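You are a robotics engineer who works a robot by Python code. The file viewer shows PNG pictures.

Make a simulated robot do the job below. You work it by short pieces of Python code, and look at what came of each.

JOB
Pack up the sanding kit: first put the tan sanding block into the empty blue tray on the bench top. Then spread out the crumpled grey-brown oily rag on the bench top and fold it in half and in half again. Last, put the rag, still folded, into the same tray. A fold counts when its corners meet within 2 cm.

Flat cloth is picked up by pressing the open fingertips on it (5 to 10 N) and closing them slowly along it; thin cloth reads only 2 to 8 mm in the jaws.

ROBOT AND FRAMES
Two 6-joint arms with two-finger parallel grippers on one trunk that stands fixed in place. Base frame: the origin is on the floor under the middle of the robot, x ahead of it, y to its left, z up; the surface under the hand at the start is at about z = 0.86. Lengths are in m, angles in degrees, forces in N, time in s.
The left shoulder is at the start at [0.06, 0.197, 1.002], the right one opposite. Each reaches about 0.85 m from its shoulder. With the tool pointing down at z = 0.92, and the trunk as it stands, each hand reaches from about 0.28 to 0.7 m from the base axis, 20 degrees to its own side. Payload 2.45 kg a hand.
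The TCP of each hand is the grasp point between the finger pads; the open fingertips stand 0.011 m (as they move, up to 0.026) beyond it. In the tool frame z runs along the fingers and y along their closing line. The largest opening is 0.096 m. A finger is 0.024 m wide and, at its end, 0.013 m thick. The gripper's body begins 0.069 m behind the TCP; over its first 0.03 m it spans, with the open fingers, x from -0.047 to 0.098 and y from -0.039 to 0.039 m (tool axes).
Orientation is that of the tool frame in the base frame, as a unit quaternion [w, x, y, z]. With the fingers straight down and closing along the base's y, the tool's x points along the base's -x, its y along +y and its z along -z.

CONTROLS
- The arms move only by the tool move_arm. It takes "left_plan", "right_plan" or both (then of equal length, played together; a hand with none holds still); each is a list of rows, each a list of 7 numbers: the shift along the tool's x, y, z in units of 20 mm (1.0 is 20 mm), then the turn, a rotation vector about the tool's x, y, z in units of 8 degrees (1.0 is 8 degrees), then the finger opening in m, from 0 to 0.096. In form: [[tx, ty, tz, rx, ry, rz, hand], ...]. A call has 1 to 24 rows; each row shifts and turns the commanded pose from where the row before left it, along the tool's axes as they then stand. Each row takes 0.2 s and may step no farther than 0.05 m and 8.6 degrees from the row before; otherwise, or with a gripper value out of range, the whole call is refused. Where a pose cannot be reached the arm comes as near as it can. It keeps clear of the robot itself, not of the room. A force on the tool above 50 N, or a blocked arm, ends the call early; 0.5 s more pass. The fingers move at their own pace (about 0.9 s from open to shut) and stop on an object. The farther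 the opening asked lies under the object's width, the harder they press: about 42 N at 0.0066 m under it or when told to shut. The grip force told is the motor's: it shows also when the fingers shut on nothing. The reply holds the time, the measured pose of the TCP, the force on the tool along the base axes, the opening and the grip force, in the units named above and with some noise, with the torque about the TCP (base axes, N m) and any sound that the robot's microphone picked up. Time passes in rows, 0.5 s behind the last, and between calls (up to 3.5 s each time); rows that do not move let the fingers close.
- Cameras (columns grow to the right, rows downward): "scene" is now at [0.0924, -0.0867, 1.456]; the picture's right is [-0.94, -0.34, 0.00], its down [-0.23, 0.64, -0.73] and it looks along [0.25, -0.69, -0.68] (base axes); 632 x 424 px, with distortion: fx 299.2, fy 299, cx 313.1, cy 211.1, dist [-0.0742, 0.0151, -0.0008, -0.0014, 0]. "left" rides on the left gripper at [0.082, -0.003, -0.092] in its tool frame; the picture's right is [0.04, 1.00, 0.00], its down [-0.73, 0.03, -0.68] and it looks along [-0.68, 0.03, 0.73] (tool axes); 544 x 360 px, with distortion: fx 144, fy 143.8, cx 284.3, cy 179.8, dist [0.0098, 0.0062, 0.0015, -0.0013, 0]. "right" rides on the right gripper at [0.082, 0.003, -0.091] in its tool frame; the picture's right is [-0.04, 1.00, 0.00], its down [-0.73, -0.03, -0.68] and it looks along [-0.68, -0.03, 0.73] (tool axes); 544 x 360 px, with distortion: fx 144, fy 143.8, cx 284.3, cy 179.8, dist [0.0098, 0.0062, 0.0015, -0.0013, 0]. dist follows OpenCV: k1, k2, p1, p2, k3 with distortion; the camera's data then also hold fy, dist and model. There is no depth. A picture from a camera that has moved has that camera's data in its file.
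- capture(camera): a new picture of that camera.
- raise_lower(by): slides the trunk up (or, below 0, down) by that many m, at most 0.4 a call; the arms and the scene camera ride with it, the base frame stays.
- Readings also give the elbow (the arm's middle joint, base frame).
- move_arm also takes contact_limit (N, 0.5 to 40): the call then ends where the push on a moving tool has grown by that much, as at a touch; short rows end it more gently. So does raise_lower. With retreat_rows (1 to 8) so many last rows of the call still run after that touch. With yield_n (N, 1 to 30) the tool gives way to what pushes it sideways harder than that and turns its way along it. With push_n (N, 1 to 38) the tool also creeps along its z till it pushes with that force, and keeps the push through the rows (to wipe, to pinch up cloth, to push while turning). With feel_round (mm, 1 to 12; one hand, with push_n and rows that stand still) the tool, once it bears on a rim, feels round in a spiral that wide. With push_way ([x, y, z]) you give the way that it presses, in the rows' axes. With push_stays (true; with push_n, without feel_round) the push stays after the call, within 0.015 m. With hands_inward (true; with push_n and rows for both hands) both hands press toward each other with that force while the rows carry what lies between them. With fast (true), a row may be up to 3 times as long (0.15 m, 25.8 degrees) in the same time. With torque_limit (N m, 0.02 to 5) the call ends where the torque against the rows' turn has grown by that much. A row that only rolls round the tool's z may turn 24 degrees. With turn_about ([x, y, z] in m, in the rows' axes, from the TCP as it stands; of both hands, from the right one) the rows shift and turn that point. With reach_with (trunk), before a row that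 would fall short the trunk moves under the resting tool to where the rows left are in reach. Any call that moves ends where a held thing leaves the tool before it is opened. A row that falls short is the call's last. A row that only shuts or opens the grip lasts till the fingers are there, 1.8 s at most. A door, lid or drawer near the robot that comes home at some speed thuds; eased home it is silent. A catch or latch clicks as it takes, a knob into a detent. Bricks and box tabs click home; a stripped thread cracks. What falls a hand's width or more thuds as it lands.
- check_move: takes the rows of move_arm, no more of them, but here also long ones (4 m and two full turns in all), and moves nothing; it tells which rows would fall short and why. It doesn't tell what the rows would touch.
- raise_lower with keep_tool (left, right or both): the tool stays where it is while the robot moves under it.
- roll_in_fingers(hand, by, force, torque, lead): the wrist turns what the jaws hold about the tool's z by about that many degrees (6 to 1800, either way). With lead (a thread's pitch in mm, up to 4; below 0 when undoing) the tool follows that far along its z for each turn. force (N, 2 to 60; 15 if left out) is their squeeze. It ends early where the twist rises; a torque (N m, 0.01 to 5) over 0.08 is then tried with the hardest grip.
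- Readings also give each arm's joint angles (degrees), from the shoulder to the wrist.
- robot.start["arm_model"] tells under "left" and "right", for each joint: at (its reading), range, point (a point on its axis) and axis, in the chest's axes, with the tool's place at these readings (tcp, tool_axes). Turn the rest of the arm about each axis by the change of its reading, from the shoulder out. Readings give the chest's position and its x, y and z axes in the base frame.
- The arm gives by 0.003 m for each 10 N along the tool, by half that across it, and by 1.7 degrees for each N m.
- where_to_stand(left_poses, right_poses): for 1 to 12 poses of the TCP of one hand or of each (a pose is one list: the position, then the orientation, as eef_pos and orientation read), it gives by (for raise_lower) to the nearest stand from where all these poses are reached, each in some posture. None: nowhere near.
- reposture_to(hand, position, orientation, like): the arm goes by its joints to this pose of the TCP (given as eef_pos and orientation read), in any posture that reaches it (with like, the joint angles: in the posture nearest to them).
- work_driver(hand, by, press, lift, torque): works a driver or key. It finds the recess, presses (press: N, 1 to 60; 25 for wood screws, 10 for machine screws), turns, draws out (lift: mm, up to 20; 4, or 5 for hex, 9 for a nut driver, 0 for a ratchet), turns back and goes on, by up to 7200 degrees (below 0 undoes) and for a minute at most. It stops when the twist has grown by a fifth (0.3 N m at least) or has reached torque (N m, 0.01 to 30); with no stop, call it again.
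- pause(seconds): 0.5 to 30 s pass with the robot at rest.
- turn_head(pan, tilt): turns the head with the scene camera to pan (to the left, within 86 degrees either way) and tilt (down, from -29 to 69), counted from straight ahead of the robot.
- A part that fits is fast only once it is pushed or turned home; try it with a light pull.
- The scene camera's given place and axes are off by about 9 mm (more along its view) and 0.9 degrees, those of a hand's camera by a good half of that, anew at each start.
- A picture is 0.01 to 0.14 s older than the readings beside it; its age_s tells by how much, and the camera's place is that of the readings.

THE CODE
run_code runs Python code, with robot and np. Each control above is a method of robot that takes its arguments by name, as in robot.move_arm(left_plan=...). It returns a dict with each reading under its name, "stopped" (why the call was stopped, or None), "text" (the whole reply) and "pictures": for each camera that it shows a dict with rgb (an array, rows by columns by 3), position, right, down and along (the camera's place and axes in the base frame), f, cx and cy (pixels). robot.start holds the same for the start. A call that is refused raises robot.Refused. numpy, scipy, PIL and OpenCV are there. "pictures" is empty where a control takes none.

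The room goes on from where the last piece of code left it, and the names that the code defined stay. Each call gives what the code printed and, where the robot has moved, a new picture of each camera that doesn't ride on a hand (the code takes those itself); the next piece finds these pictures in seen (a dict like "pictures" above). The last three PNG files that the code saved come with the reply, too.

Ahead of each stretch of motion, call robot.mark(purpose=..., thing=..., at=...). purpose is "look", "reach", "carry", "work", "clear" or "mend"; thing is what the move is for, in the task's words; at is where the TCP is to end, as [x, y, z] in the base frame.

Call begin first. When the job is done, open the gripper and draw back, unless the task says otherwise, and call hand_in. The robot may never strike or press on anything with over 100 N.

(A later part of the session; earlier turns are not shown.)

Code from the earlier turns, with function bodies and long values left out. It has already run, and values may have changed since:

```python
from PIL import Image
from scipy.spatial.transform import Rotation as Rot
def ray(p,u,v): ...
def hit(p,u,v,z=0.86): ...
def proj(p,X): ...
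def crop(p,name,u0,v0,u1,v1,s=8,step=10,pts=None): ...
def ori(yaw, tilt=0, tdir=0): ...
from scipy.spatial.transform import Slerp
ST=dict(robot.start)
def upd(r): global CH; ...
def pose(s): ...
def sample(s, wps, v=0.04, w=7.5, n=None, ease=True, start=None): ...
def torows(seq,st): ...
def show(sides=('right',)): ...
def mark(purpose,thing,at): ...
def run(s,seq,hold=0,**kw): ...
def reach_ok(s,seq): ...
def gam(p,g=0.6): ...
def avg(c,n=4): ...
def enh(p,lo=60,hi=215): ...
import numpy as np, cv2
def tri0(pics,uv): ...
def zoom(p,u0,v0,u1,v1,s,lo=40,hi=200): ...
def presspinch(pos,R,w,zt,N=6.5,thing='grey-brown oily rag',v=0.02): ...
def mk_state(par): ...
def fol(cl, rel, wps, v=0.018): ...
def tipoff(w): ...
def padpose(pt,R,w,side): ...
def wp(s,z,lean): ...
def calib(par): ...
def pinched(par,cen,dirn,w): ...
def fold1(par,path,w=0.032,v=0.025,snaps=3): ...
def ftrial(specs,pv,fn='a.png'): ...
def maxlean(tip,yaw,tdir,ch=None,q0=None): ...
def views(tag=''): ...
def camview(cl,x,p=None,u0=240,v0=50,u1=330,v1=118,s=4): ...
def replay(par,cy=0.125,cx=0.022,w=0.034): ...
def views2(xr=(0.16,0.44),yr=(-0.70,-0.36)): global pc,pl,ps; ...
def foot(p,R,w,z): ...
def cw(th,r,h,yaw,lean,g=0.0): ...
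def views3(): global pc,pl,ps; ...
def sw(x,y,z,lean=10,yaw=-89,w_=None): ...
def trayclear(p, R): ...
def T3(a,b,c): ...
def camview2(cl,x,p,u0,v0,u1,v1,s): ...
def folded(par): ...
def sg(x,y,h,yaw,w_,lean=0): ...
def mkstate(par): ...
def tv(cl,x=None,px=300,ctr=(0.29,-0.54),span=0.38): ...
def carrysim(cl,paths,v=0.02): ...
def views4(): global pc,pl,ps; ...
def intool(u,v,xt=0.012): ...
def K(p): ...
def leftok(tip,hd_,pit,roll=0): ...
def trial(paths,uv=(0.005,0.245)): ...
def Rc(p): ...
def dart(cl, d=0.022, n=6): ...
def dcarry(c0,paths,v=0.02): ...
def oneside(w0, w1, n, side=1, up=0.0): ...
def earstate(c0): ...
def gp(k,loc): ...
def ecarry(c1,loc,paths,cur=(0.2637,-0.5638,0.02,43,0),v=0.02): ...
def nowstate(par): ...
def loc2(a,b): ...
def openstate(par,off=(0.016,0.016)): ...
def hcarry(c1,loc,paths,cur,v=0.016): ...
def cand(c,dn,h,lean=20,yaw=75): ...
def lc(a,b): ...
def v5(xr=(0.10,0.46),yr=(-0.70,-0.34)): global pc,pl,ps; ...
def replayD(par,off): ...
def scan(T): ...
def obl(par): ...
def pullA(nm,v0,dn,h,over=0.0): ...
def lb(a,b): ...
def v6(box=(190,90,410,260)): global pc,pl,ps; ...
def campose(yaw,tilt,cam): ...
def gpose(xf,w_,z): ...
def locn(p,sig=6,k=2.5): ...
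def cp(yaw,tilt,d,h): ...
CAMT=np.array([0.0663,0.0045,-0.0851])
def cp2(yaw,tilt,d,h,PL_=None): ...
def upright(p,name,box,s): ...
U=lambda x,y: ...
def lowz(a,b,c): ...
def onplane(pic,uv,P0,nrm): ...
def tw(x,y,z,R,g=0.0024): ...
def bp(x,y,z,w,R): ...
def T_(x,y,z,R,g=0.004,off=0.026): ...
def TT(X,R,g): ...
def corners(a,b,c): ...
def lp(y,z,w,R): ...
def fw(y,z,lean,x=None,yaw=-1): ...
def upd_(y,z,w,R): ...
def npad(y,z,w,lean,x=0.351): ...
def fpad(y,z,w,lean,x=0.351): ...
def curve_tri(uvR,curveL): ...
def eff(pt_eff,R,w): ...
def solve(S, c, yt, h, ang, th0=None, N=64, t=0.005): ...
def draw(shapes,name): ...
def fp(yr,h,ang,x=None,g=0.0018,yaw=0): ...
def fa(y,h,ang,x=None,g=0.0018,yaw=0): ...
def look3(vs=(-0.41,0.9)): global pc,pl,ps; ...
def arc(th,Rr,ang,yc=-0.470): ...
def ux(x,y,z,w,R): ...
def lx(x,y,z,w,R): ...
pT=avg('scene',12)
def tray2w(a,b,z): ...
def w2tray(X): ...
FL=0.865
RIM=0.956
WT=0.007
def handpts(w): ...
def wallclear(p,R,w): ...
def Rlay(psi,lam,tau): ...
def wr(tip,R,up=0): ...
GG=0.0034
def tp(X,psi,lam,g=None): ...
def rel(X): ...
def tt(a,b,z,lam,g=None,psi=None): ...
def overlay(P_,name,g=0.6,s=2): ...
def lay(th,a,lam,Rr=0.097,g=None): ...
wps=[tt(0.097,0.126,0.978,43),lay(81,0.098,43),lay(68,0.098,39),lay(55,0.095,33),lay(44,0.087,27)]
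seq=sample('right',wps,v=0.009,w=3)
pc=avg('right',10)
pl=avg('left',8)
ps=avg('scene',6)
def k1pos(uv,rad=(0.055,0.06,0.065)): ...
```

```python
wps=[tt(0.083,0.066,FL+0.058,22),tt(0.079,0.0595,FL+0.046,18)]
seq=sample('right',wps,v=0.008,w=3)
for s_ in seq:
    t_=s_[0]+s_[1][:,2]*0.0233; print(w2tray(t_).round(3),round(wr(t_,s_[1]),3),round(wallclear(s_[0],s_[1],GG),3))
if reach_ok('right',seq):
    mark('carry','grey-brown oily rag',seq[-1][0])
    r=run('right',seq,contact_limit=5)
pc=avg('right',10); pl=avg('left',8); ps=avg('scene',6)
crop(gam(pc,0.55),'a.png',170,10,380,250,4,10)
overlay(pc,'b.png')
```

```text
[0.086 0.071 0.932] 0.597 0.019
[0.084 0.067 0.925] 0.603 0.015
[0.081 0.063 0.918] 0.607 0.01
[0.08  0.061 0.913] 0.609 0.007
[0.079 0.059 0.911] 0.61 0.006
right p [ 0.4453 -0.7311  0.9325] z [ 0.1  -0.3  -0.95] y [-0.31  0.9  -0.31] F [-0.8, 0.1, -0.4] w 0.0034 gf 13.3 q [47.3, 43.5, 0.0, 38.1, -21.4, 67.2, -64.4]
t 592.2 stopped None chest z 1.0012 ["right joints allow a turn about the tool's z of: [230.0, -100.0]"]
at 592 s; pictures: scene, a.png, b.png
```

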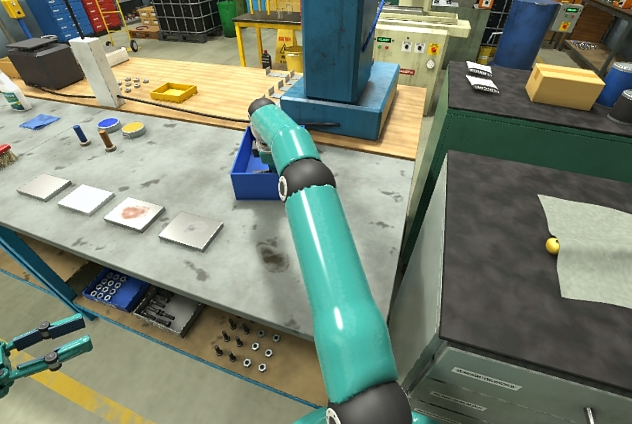

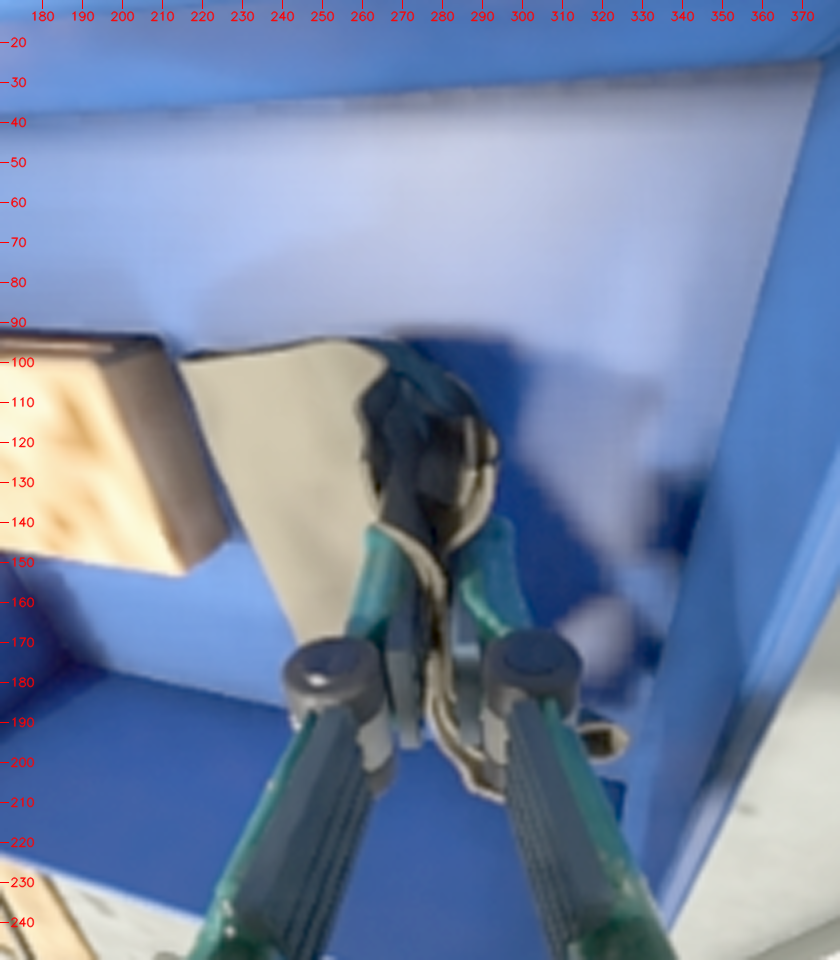

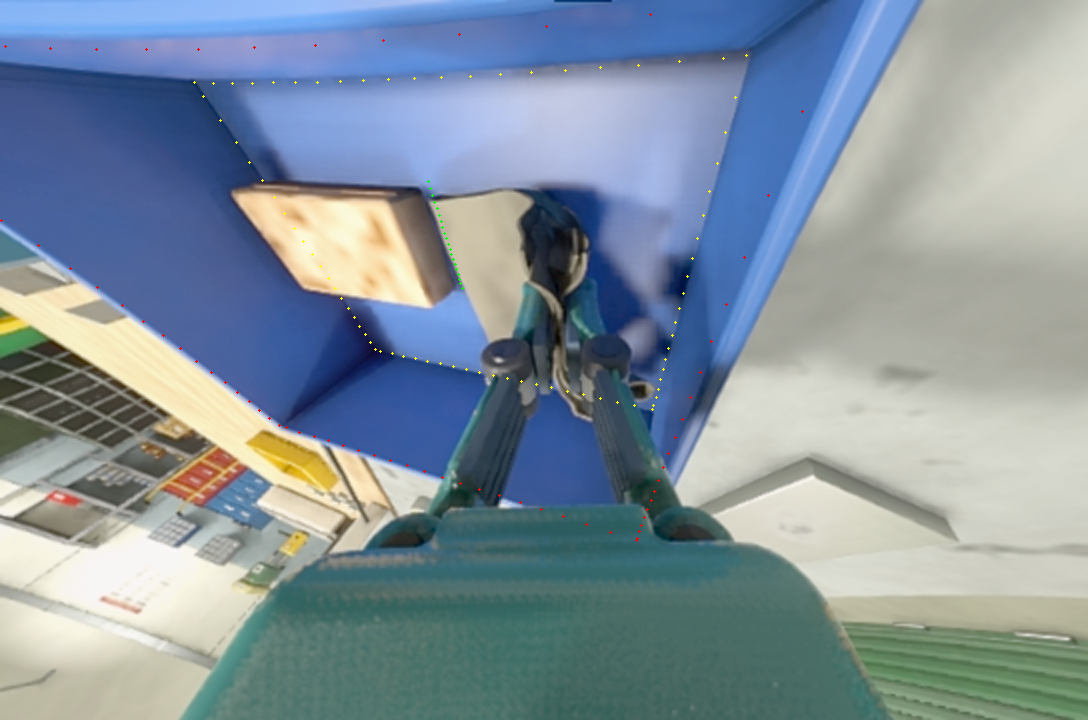

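```python
k1pos((326,194),(0.06,0.065))
p,R=pose('right')
seq=[(p-R[:,2]*d,R,w) for d,w in ((0.003,0.018),(0.010,0.023),(0.020,0.028),(0.032,0.032),(0.044,0.032),(0.052,0.032))]
for s_ in seq:
    t_=s_[0]+s_[1][:,2]*0.0233; print(w2tray(t_).round(3),round(wr(t_,s_[1]),3),round(wallclear(*s_),3))
print(round(wallclear(p,R,0.014),4),reach_ok('right',seq))
```

```text
0.06 [0.1291 0.013  0.9023]
0.065 [0.1336 0.0127 0.8981]
[0.08  0.058 0.913] 0.61 0.003
[0.08  0.056 0.92 ] 0.609 0.002
[0.081 0.053 0.929] 0.609 0.001
[0.081 0.049 0.941] 0.609 0.001
[0.081 0.045 0.952] 0.609 0.003
[0.081 0.043 0.96 ] 0.609 0.004
0.0019 True
at 592 s; pictures: scene
```

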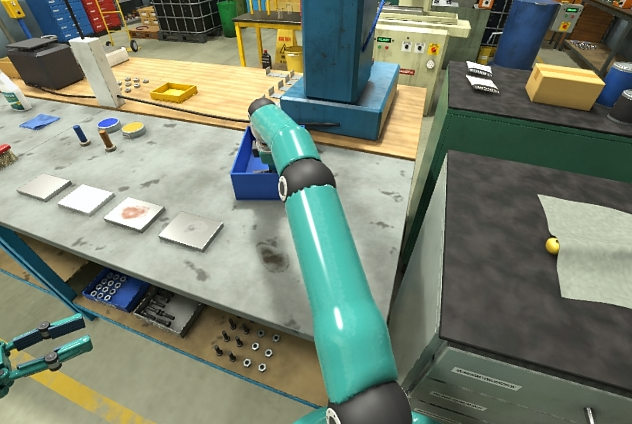

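```python
p,R=pose('right')
seq=[(p-R[:,2]*d-R[:,1]*s_,R,w) for d,s_,w in ((0.0005,0.002,0.010),(0.002,0.004,0.017),(0.008,0.004,0.021),(0.018,0.004,0.025),(0.030,0.003,0.025),(0.042,0.002,0.025),(0.052,0.001,0.025))]
print([round(wallclear(*s_),3) for s_ in seq])
mark('clear','grey-brown oily rag',seq[-1][0])
r=run('right',seq,contact_limit=5)
pc=avg('right',10); pl=avg('left',8); ps=avg('scene',6)
crop(gam(pc,0.55),'a.png',200,20,380,220,5,10)
overlay(pc,'b.png')
```

```text
[np.float64(0.005), np.float64(0.005), np.float64(0.005), np.float64(0.004), np.float64(0.005), np.float64(0.007), np.float64(0.008)]
right p [ 0.4393 -0.7172  0.9839] z [ 0.1  -0.3  -0.95] y [-0.31  0.9  -0.31] F [-0.6, 0.0, 0.8] w 0.0246 gf 0.2 q [45.4, 39.0, 0.0, 37.7, -21.9, 72.4, -64.4]
t 595.2 stopped None chest z 1.0012 ["right joints allow a turn about the tool's z of: [230.0, -100.0]"]
at 595 s; pictures: scene, a.png, b.png
```

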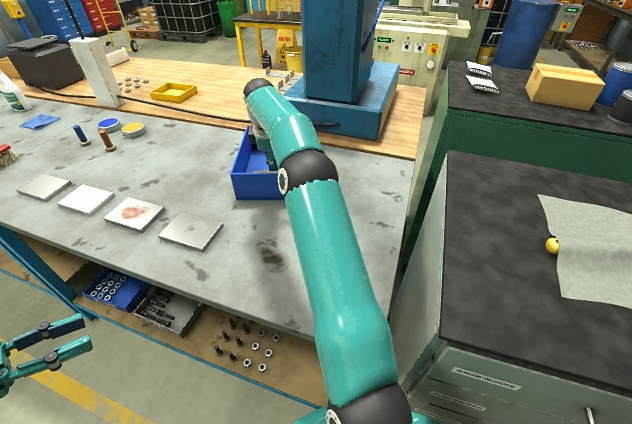

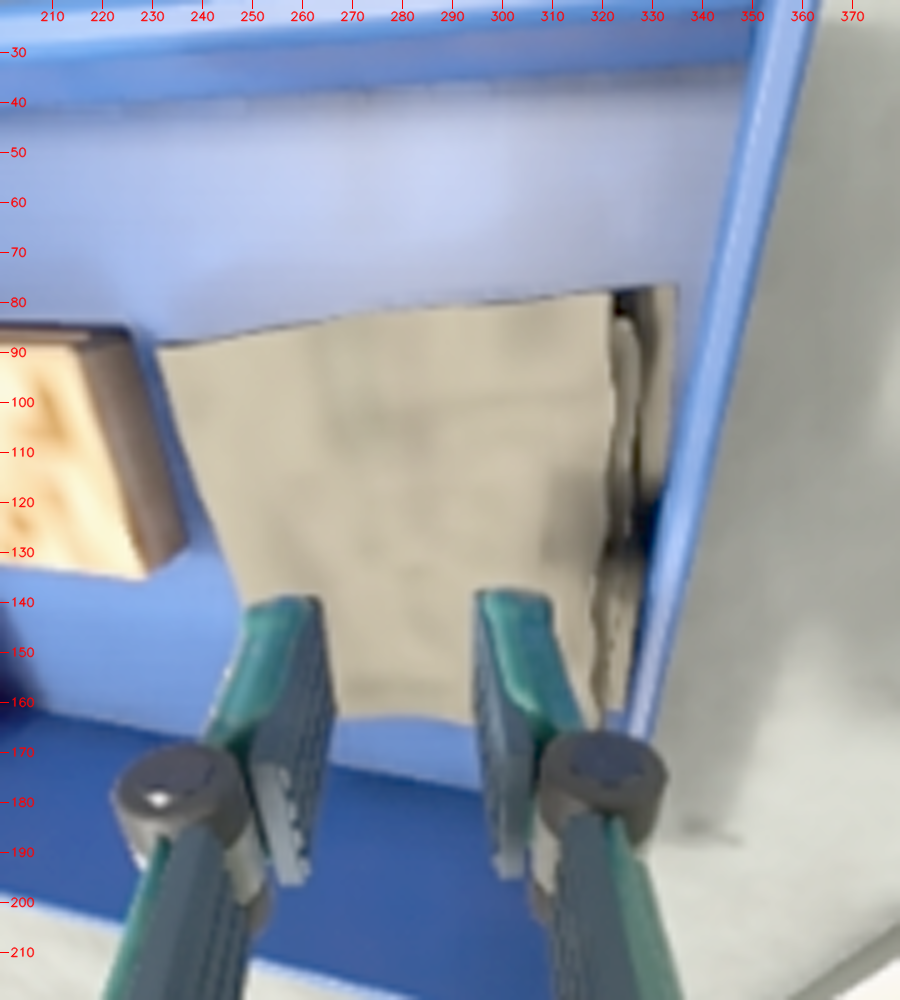

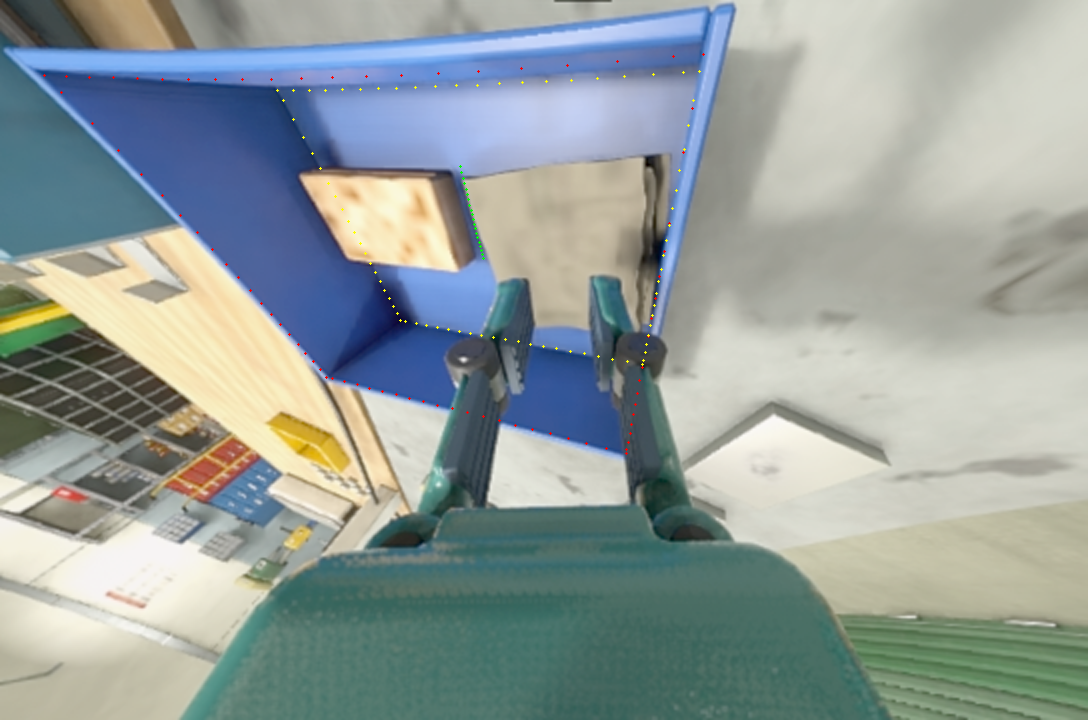

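```python
pc=avg('right',20); pF1=pc
print(w2tray(pc['position']).round(4))
crop(gam(pc,0.7),'a.png',305,65,345,115,20,5)
crop(gam(pc,0.7),'b.png',300,110,345,175,15,5)
for k,uv,zs in (('B',(335,77),(0.866,)),('C',(321.7,78),(0.872,0.878,0.884)),('D',(325,83),(0.87,0.876)),('K1',(324,161.5),(0.868,)),('K2',(319,165),(0.875,0.88)),('crease',(231,89),(0.872,))):
    print(k,[w2tray(hit(pc,*uv,z)).round(4).tolist() for z in zs])
```

```text
[0.0131 0.0071 1.0623]
B [[0.0376, 0.0131, 0.866]]
C [[0.0377, 0.0264, 0.872], [0.0369, 0.0257, 0.878], [0.0361, 0.0251, 0.884]]
D [[0.0424, 0.0224, 0.87], [0.0415, 0.0219, 0.876]]
K1 [[0.1452, 0.0082, 0.868]]
K2 [[0.1482, 0.0146, 0.875], [0.1446, 0.0144, 0.88]]
crease [[0.0505, 0.1425, 0.872]]
at 595 s; pictures: a.png, b.png
```

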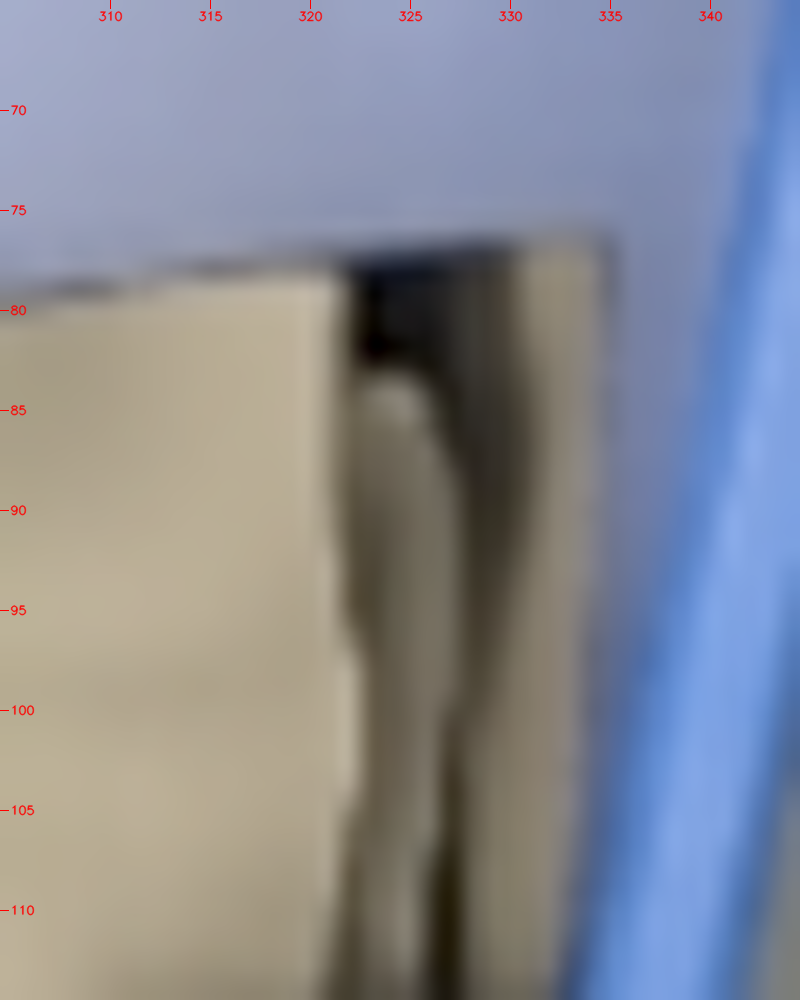

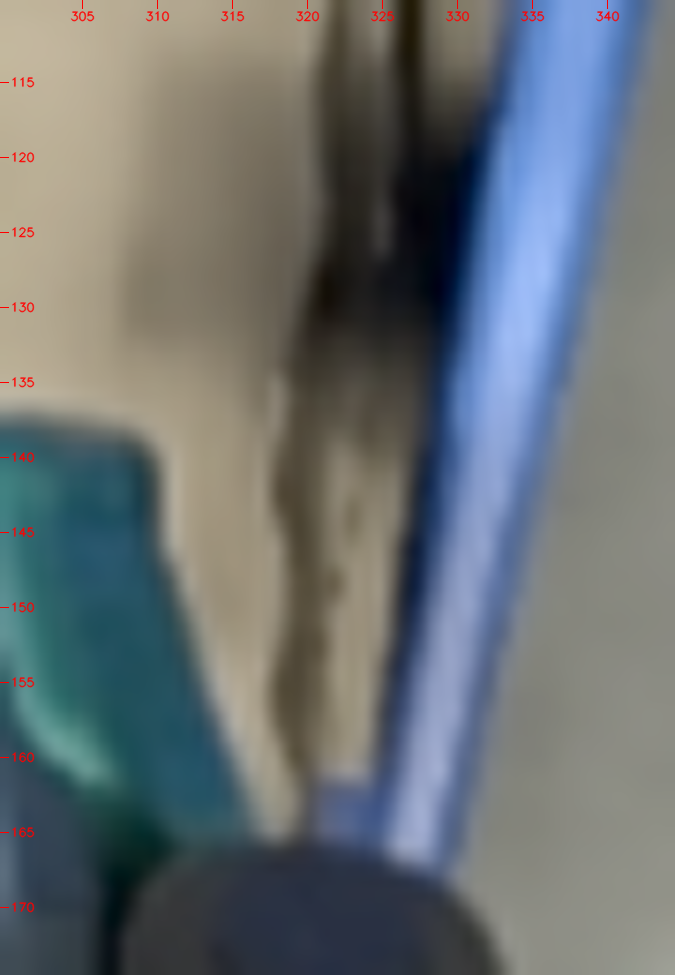

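```python
p,R=pose('right')
for sy in (-1,1):
    for sx in (-1,1):
        print('fingertip',sy,sx,w2tray(p+R@np.array([sx*0.012,sy*(0.0123+0.0065),0.024])).round(4))
print('shadow',[w2tray(hit(pc,*uv,0.874)).round(4).tolist() for uv in [(309,114),(308,133),(319,133)]])
print('shadow2',[w2tray(hit(pc,*uv,0.866)).round(4).tolist() for uv in [(327,79),(330.5,78),(331.5,87),(327,119),(327,133)]])
for yaw,a,b,z,lam in [(55,0.06,0.065,0.99,22),(60,0.05,0.07,0.99,24),(70,0.04,0.07,0.99,24),(50,0.045,0.085,0.99,26)]:
    Rn=ori(yaw,lam,-62); t_=tray2w(a,b,z); pn=t_-Rn[:,2]*0.025
    cam=pn+Rn@CAMT; q=dict(pc); 
    Rr=Rn@R.T
    q['position']=cam
    for k in ('right','down','along'): q[k]=Rr@np.array(pc[k])
    print(yaw,'cam',w2tray(cam).round(3),'corner uv',proj(q,tray2w(0.037,0.02,0.87)).round(0),round(wr(t_,Rn),3),round(wallclear(pn,Rn,0.025),3))
```

```text
fingertip -1 -1 [0.0913 0.0621 0.967 ]
fingertip -1 1 [0.0673 0.0622 0.9671]
fingertip 1 -1 [0.0911 0.0264 0.9552]
fingertip 1 1 [0.0671 0.0265 0.9553]
shadow [[0.0742, 0.0365, 0.874], [0.0989, 0.0358, 0.874], [0.0974, 0.0212, 0.874]]
shadow2 [[0.0393, 0.0211, 0.866], [0.0384, 0.0176, 0.866], [0.0466, 0.015, 0.866], [0.0814, 0.0142, 0.866], [0.0999, 0.0112, 0.866]]
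55 cam [-0.003  0.058  1.102] corner uv [[341. 131.]] 0.614 0.04
60 cam [-0.01   0.064  1.103] corner uv [[337. 145.]] 0.607 0.033
70 cam [-0.013  0.071  1.107] corner uv [[324. 156.]] 0.605 0.03
50 cam [-0.022  0.066  1.098] corner uv [[352. 146.]] 0.611 0.03
at 595 s; pictures: none, as the robot has not moved
```

```python
Rn=ori(48,26,-62); t_=tray2w(0.047,0.088,0.985); pn=t_-Rn[:,2]*0.025
p,R=pose('right')
mid=(p+np.array([0,0,0.012])+(pn-p)*np.array([0.3,0.3,0.0]),Slerp([0,1],Rot.from_matrix([R,Rn]))(0.3).as_matrix(),0.025)
seq=sample('right',[mid,(pn,Rn,0.025)],v=0.016,w=6)
print([round(wallclear(*s_),3) for s_ in seq])
if reach_ok('right',seq):
    mark('look','grey-brown oily rag',pn)
    r=run('right',seq)
pc=avg('right',20); pF2=pc
u=proj(pc,tray2w(0.037,0.02,0.872))[0]; print(u,w2tray(pc['position']).round(4))
crop(gam(pc,0.6),'a.png',int(u[0]-25),int(u[1]-22),int(u[0]+25),int(u[1]+28),20,5)
overlay(pc,'b.png')
```

```text
[np.float64(0.015), np.float64(0.024), np.float64(0.032), np.float64(0.036), np.float64(0.031), np.float64(0.028), np.float64(0.027)]
right p [ 0.4207 -0.7683  1.0057] z [ 0.2  -0.38 -0.9 ] y [-0.69  0.6  -0.4 ] F [-0.2, 1.0, 0.7] w 0.0246 gf 0.1 q [50.8, 38.9, 0.0, 33.1, -16.7, 66.9, -99.7]
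t 597.0 stopped None chest z 1.0012 ["right joints allow a turn about the tool's z of: [270.0, -70.0]"]
[357.0852063  144.96614242] [-0.0204  0.0689  1.0914]
at 597 s; pictures: scene, a.png, b.png
```

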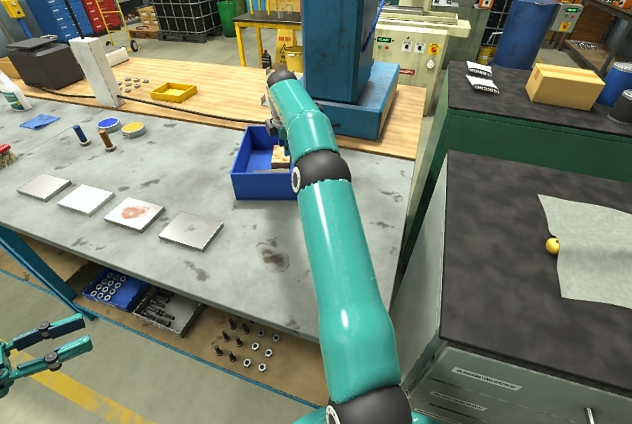

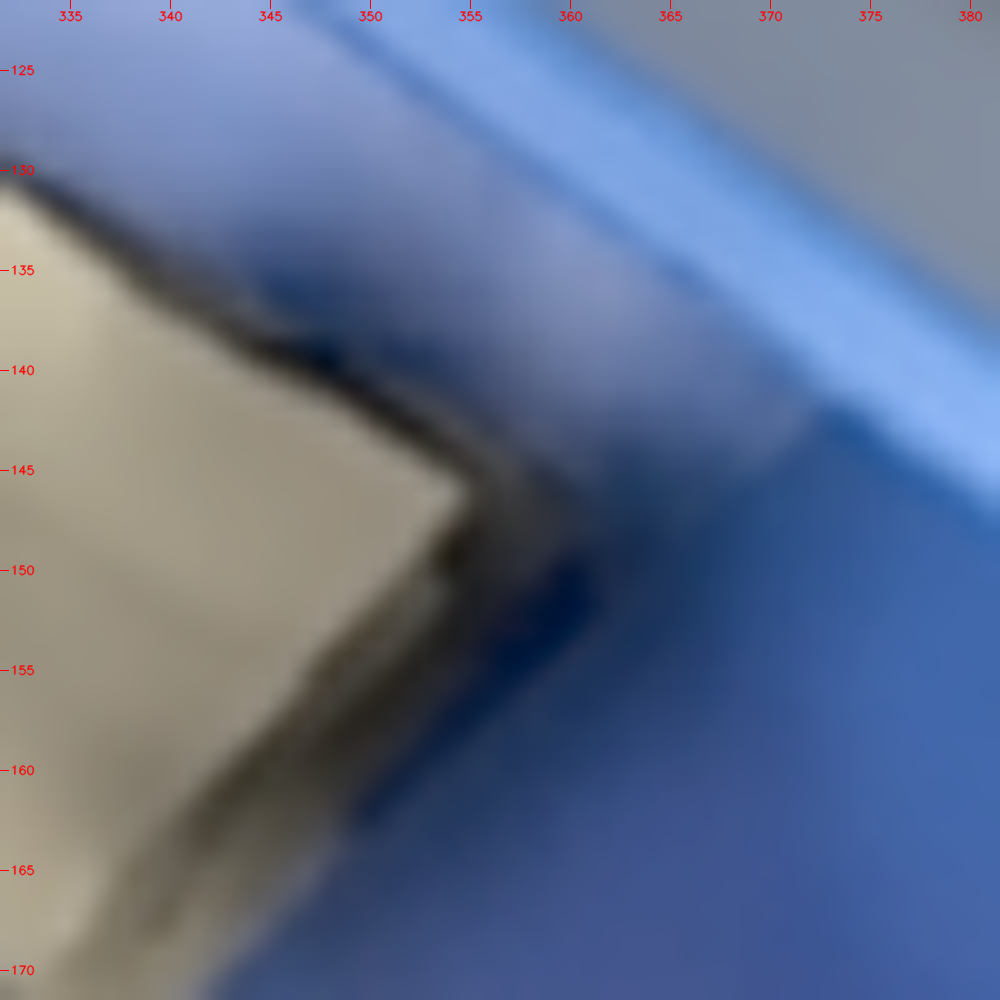

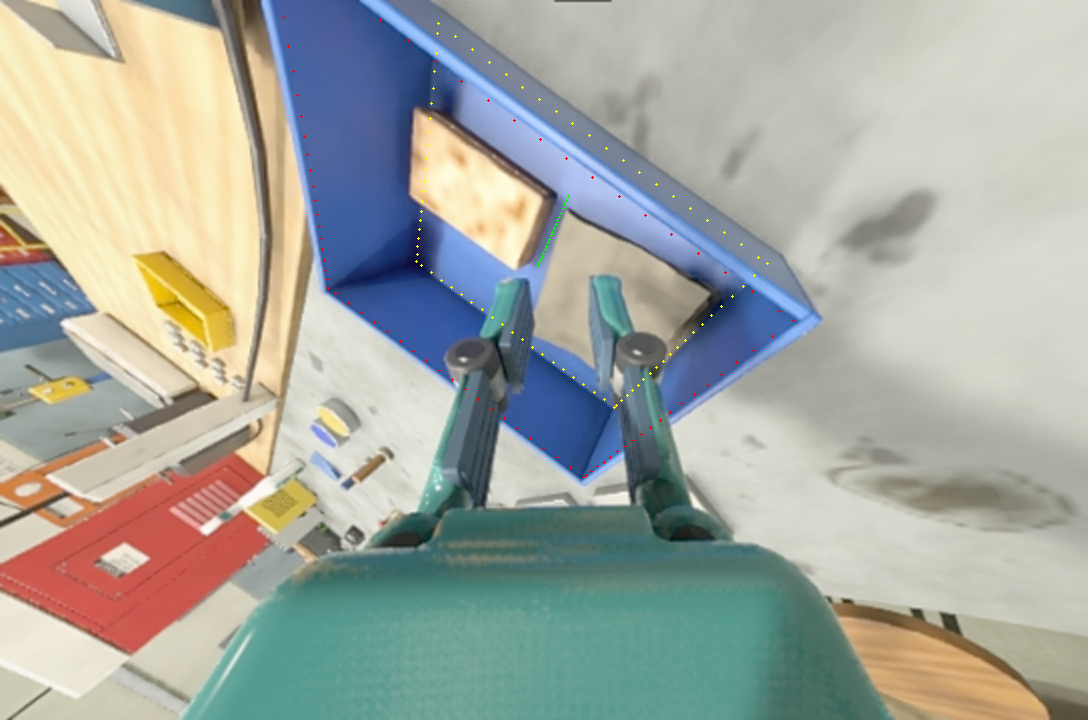

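```python
crop(enh(gam(pF2,0.5),80,190),'a.png',340,132,372,164,30,2)
Cx,e=tri0([pF1,pF2],[(321.8,78.2),(355.5,146.2)]); print('C',w2tray(Cx).round(4),e)
for b2 in [(360.5,147),(361,147.5),(360,146.5)]:
    Bx,e=tri0([pF1,pF2],[(335,76.5),b2]); print('B',w2tray(Bx).round(4),round(e,4),'dist',np.linalg.norm(Bx-Cx).round(4))
Dx,e=tri0([pF1,pF2],[(325.5,83.5),(354,151)]); print('D',w2tray(Dx).round(4),e)
print('crease',w2tray(tri0([pF1,pF2],[(231,89),(284.5,104)])[0]).round(4))
print('block',w2tray(tri0([pF1,pF2],[(225,85.5),(278,97)])[0]).round(4))
crop(gam(pF2,0.7),'b.png',255,85,375,200,8,5)
```

```text
C [0.0352 0.0243 0.8892] 0.0004264939596554953
B [0.0373 0.0133 0.8676] 0.0004 dist 0.0243
B [0.0368 0.0131 0.8708] 0.0003 dist 0.0216
B [0.0378 0.0135 0.8644] 0.0006 dist 0.0272
D [0.0405 0.0206 0.8883] 0.0005587797697501293
crease [0.0488 0.1384 0.8771]
block [0.0483 0.155  0.8661]
at 597 s; pictures: a.png, b.png
```

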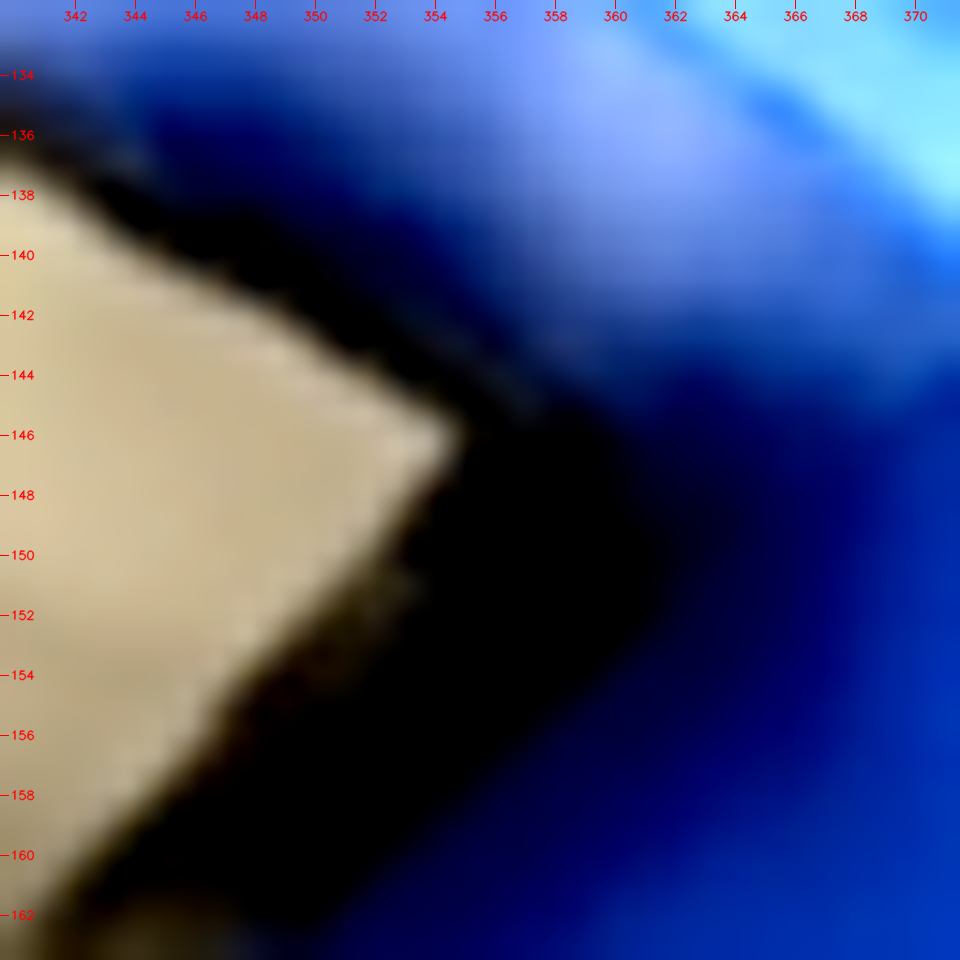

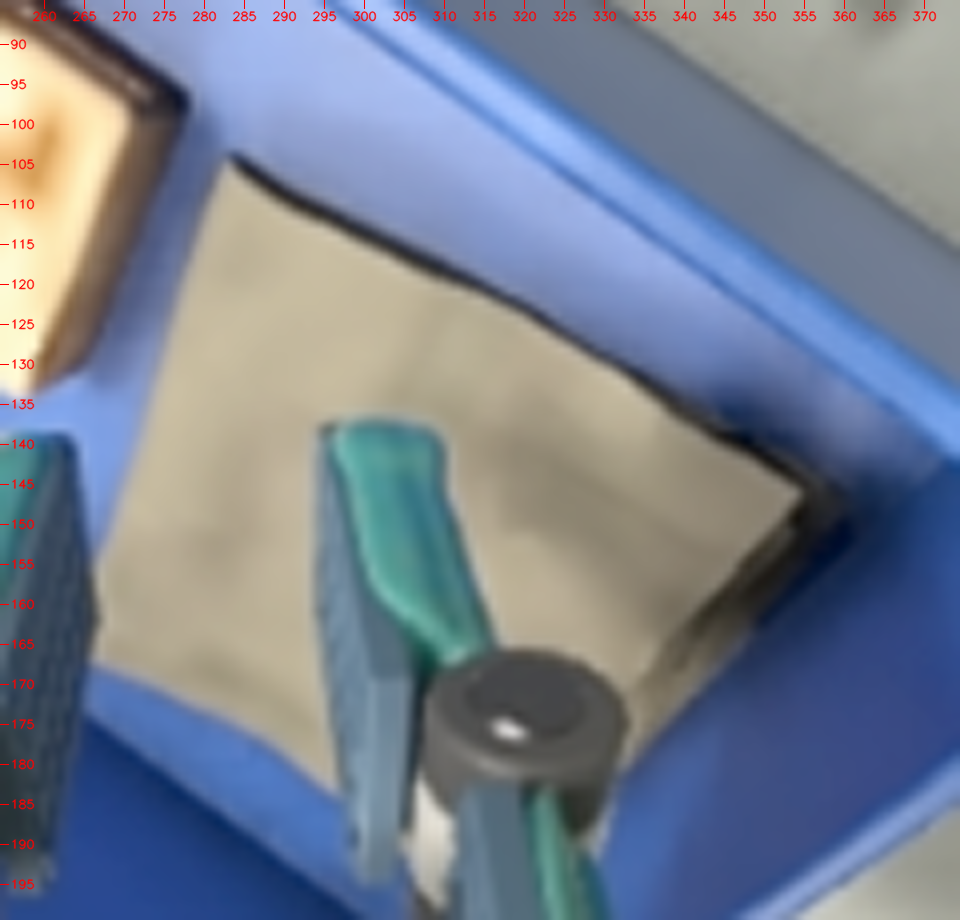

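```python
crop(gam(pF1,0.8),'a.png',335,0,375,25,20,5)
crop(gam(pF2,0.8),'b.png',390,143,420,173,25,5)
for lam in (3,4,5,6,7):
    for td in (-57,-75,-90):
        Rn=ori(106,lam,td); t_=tray2w(0.046,0.033,0.870); pn=t_-Rn[:,2]*0.026
        Rm=ori(80,15,td); pm=tray2w(0.047,0.05,0.95)-Rm[:,2]*0.026
        t=robot.check_move(right_plan=torows([(pm,Rm,0.0),(pn,Rn,0.0)],pose('right')))['text']
        print(lam,td,round(wr(t_,Rn),4),round(wallclear(pn,Rn,0.0),4),'ok' if 'every row is in reach' in t else t[:200].replace('\n',' | '))
```

```text
3 -57 0.6288 0.0012 ok
3 -75 0.6294 0.0022 ok
3 -90 0.6309 0.0025 right hand would fall short: row 2 (row 2: the arm is stretched; short by 0.01 m and 4.0 degrees; the last pose is in reach with the trunk moved by 0.05 m; with reach_with the robot looks for a place 
4 -57 0.6245 0.0009 ok
4 -75 0.6254 0.0007 ok
4 -90 0.6273 0.001 ok
5 -57 0.6202 -0.001 ok
5 -75 0.6213 -0.001 ok
5 -90 0.6238 -0.001 ok
6 -57 0.6159 -0.001 ok
6 -75 0.6172 -0.001 ok
6 -90 0.6202 -0.001 ok
7 -57 0.6116 -0.001 ok
7 -75 0.6132 -0.001 ok
7 -90 0.6167 -0.001 ok
at 597 s; pictures: scene, a.png, b.png
```

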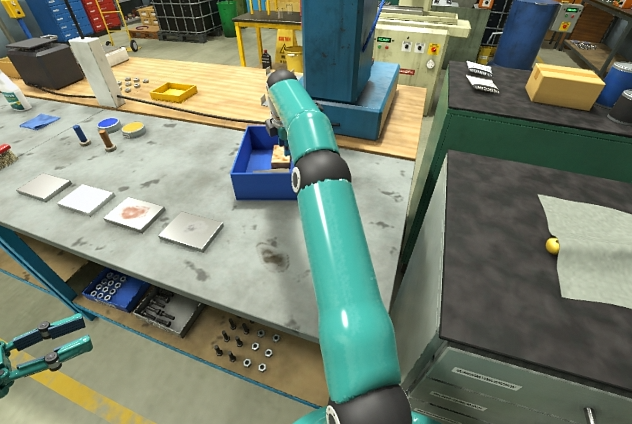

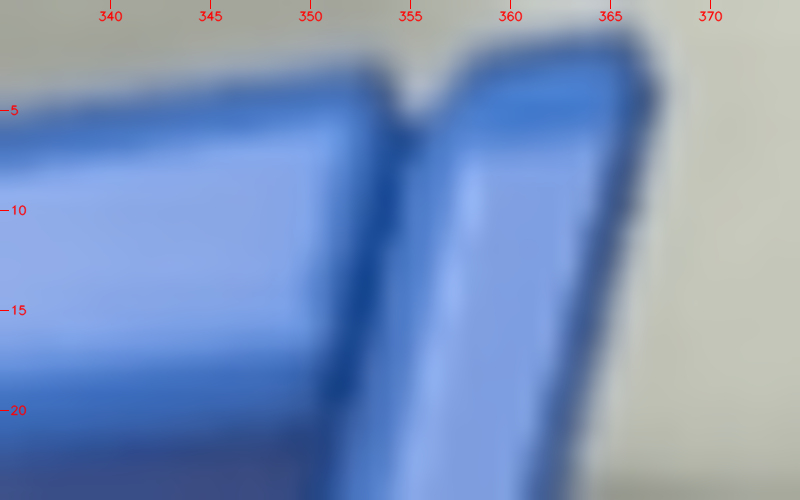

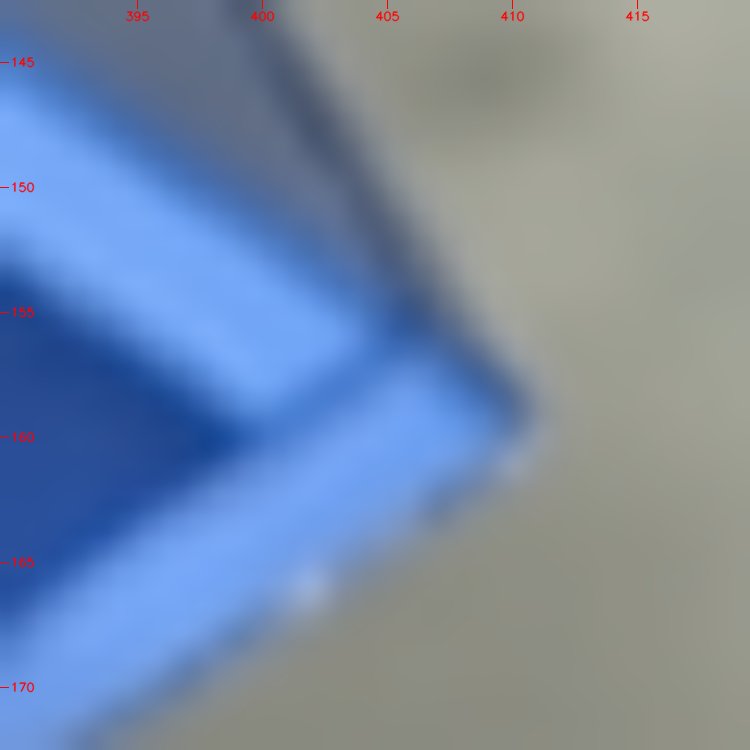

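```python
for a_,b_ in [((364.5,6.5),(409.5,159.5)),((357.5,7),(406,157)),((352,6),(404.5,156)),((350,17),(400.5,159))]:
    X,e=tri0([pF1,pF2],[a_,b_]); print(w2tray(X).round(4),round(e,4))
print('inner edges at rim z',w2tray(hit(pF1,351,20.5,0.955)).round(4),w2tray(hit(pF2,399,160,0.955)).round(4), w2tray(hit(pF1,341,78,0.955)).round(4),w2tray(hit(pF1,332,118,0.955)).round(4))
Rn=ori(108.7,4.5,-70); t_=tray2w(0.046,0.033,0.870); pn=t_-Rn[:,2]*0.026
X=np.array([w2tray(x) for x in pn+handpts(0.0)@Rn.T]); low=X[X[:,2]<0.962]
print('min lateral/depth of hand below 0.962',low[:,0].min().round(4),low[:,1].min().round(4))
print(X[np.argsort(X[:,2])][60:80].round(4))
print('body pts',np.array([w2tray(pn+Rn@np.array([x,y,-0.069])) for x in (-0.047,-0.025,0.02) for y in (-0.039,0.039)]).round(4))
```

```text
[0.0014 0.0029 0.9594] 0.0006
[0.0013 0.0058 0.9588] 0.0004
[0.001  0.0081 0.9608] 0.0004
[0.0041 0.0081 0.961 ] 0.0004
inner edges at rim z [0.005  0.0076 0.955 ] [0.0061 0.0052 0.955 ] [0.0269 0.007  0.955 ] [0.0495 0.0078 0.955 ]
min lateral/depth of hand below 0.962 0.0068 -0.0213
[[ 0.0068 -0.0213  0.961 ]
 [ 0.0258 -0.0213  0.961 ]
 [ 0.0458 -0.0213  0.961 ]
 [ 0.0658 -0.0213  0.9611]
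 [ 0.0848 -0.0213  0.9611]
 [ 0.0068  0.0056  0.9631]
 [ 0.0258  0.0056  0.9631]
 [ 0.0458  0.0056  0.9631]
 [ 0.0658  0.0056  0.9632]
 [ 0.0848  0.0056  0.9632]
 [ 0.0068  0.0076  0.9632]
 [ 0.0848  0.0076  0.9634]
 [ 0.0068  0.0256  0.9646]
 [ 0.0258  0.0255  0.9647]
 [ 0.0458  0.0255  0.9647]
 [ 0.0658  0.0255  0.9647]
 [ 0.0848  0.0255  0.9648]
 [ 0.0068  0.0435  0.966 ]
 [ 0.0848  0.0435  0.9662]
 [ 0.0068  0.0455  0.9662]]
body pts [[ 0.0848 -0.0213  0.9611]
 [ 0.0068 -0.0213  0.961 ]
 [ 0.0848  0.0006  0.9628]
 [ 0.0068  0.0006  0.9627]
 [ 0.0848  0.0455  0.9663]
 [ 0.0068  0.0455  0.9662]]
at 597 s; pictures: none, as the robot has not moved
```

```python
RIM=0.9595; WT=0.008
RP=ori(108.7,4.2,-70)
def pp(a,b,z,R=None,g=0.0):
    R=RP if R is None else R; return (tray2w(a,b,z)-R[:,2]*0.026,R,g)
wps=[pp(0.05,0.066,0.965,ori(80,15,-66),0.008),pp(0.05,0.048,0.93,ori(102,7.5,-70),0.0),pp(0.0495,0.041,0.903)]
seq=sample('right',wps,v=0.016,w=7)
seq=[(a,b,w) for (a,b,_),w in zip(seq,[0.02,0.015,0.01,0.005]+[0.0]*30)]
print(len(seq),[(round(wallclear(*s_),3),round(wr(s_[0]+s_[1][:,2]*0.026,s_[1]),3)) for s_ in seq], round(wallclear(*pp(0.049,0.037,0.870)),4))
ok=reach_ok('right',seq+[pp(0.049,0.037,0.868)]); print(ok)
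if ok:
    mark('reach','grey-brown oily rag',seq[-1][0])
    r=run('right',seq)
    pc=avg('right',14); pF3=pc
    crop(gam(pc,0.55),'a.png',230,100,340,215,9,10)
    overlay(pc,'b.png')
```

```text
12 [(np.float64(0.024), np.float64(0.618)), (np.float64(0.025), np.float64(0.623)), (np.float64(0.025), np.float64(0.626)), (np.float64(0.025), np.float64(0.629)), (np.float64(0.026), np.float64(0.632)), (np.float64(0.026), np.float64(0.635)), (np.float64(0.024), np.float64(0.637)), (np.float64(0.022), np.float64(0.638)), (np.float64(0.019), np.float64(0.639)), (np.float64(0.015), np.float64(0.639)), (np.float64(0.013), np.float64(0.639)), (np.float64(0.013), np.float64(0.639))] 0.0041
CHECK right hand would fall short: row 6, 8, 10 (row 6: the arm is stretched; short by 0.005 m and 7.0 degrees; another posture of the arm reaches the last pose; with reach_with the robot looks for a place from which the rows are in reach)
False
at 597 s; pictures: scene
```

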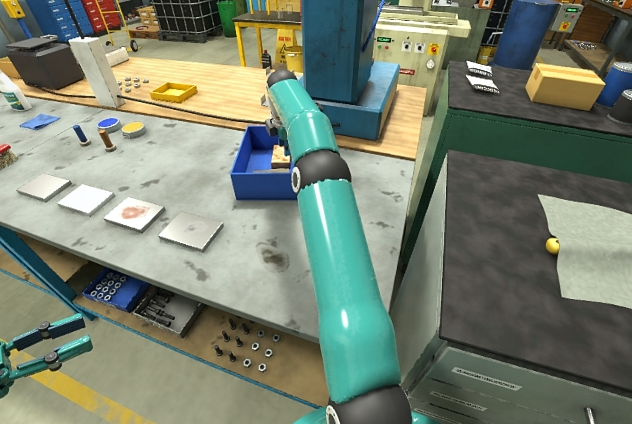

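```python
mark('reach','grey-brown oily rag',pp(0.0495,0.041,0.903)[0])
r=upd(robot.raise_lower(by=0.10,keep_tool='right')); show(('right','left'))
SH=np.array([0.06,-0.197,ST['chest position'][2]])
RP=ori(108.7,4.8,-68)
wps=[pp(0.05,0.066,0.965,ori(80,16,-65),0.008),pp(0.05,0.048,0.93,ori(102,8.5,-67),0.0),pp(0.0495,0.041,0.903,ori(108.7,6,-68))]
seq=sample('right',wps,v=0.016,w=7)
seq=[(a,b,w) for (a,b,_),w in zip(seq,[0.02,0.015,0.01,0.005]+[0.0]*30)]
print(len(seq),[(float(round(wallclear(*s_),3)),float(round(wr(s_[0]+s_[1][:,2]*0.026,s_[1]),3))) for s_ in seq], round(wallclear(*pp(0.049,0.037,0.870)),4))
ok=reach_ok('right',seq+[pp(0.049,0.037,0.868)]); print(ok)
if ok:
    r=run('right',seq)
    pc=avg('right',14); pF3=pc
    crop(gam(pc,0.55),'a.png',230,100,340,215,9,10)
    overlay(pc,'b.png')
```

```text
right p [ 0.4206 -0.7668  1.0057] z [ 0.2  -0.38 -0.9 ] y [-0.69  0.6  -0.4 ] F [0.0, -0.4, -0.4] w 0.0246 gf 0.0 q [53.2, 39.3, 0.0, 52.3, -18.8, 47.6, -95.3]
left p [ 0.502  -0.1315  1.1278] z [-0.45 -0.84 -0.31] y [-0.88  0.47  0.  ] F [0.0, -0.4, 0.0] w 0.0338 gf 0.0 q [-17.2, 57.2, 0.0, 62.4, 51.9, 85.0, 68.4]
t 599.1 stopped None chest z 1.1012 []
12 [(0.024, 0.591), (0.025, 0.595), (0.025, 0.598), (0.025, 0.601), (0.026, 0.604), (0.025, 0.606), (0.024, 0.609), (0.022, 0.612), (0.019, 0.614), (0.014, 0.615), (0.012, 0.616), (0.011, 0.616)] 0.0035
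True
right p [ 0.4117 -0.7314  0.9297] z [ 0.04 -0.1  -0.99] y [-0.95 -0.32 -0.01] F [0.5, 0.1, 0.5] w 0.0001 gf 34.1 q [53.6, 54.4, 0.0, 31.7, -13.8, 71.5, -161.1]
t 601.9 stopped None chest z 1.1011 ["right joints allow a turn about the tool's z of: [330.0, -10.0]"]
at 602 s; pictures: scene, a.png, b.png
```

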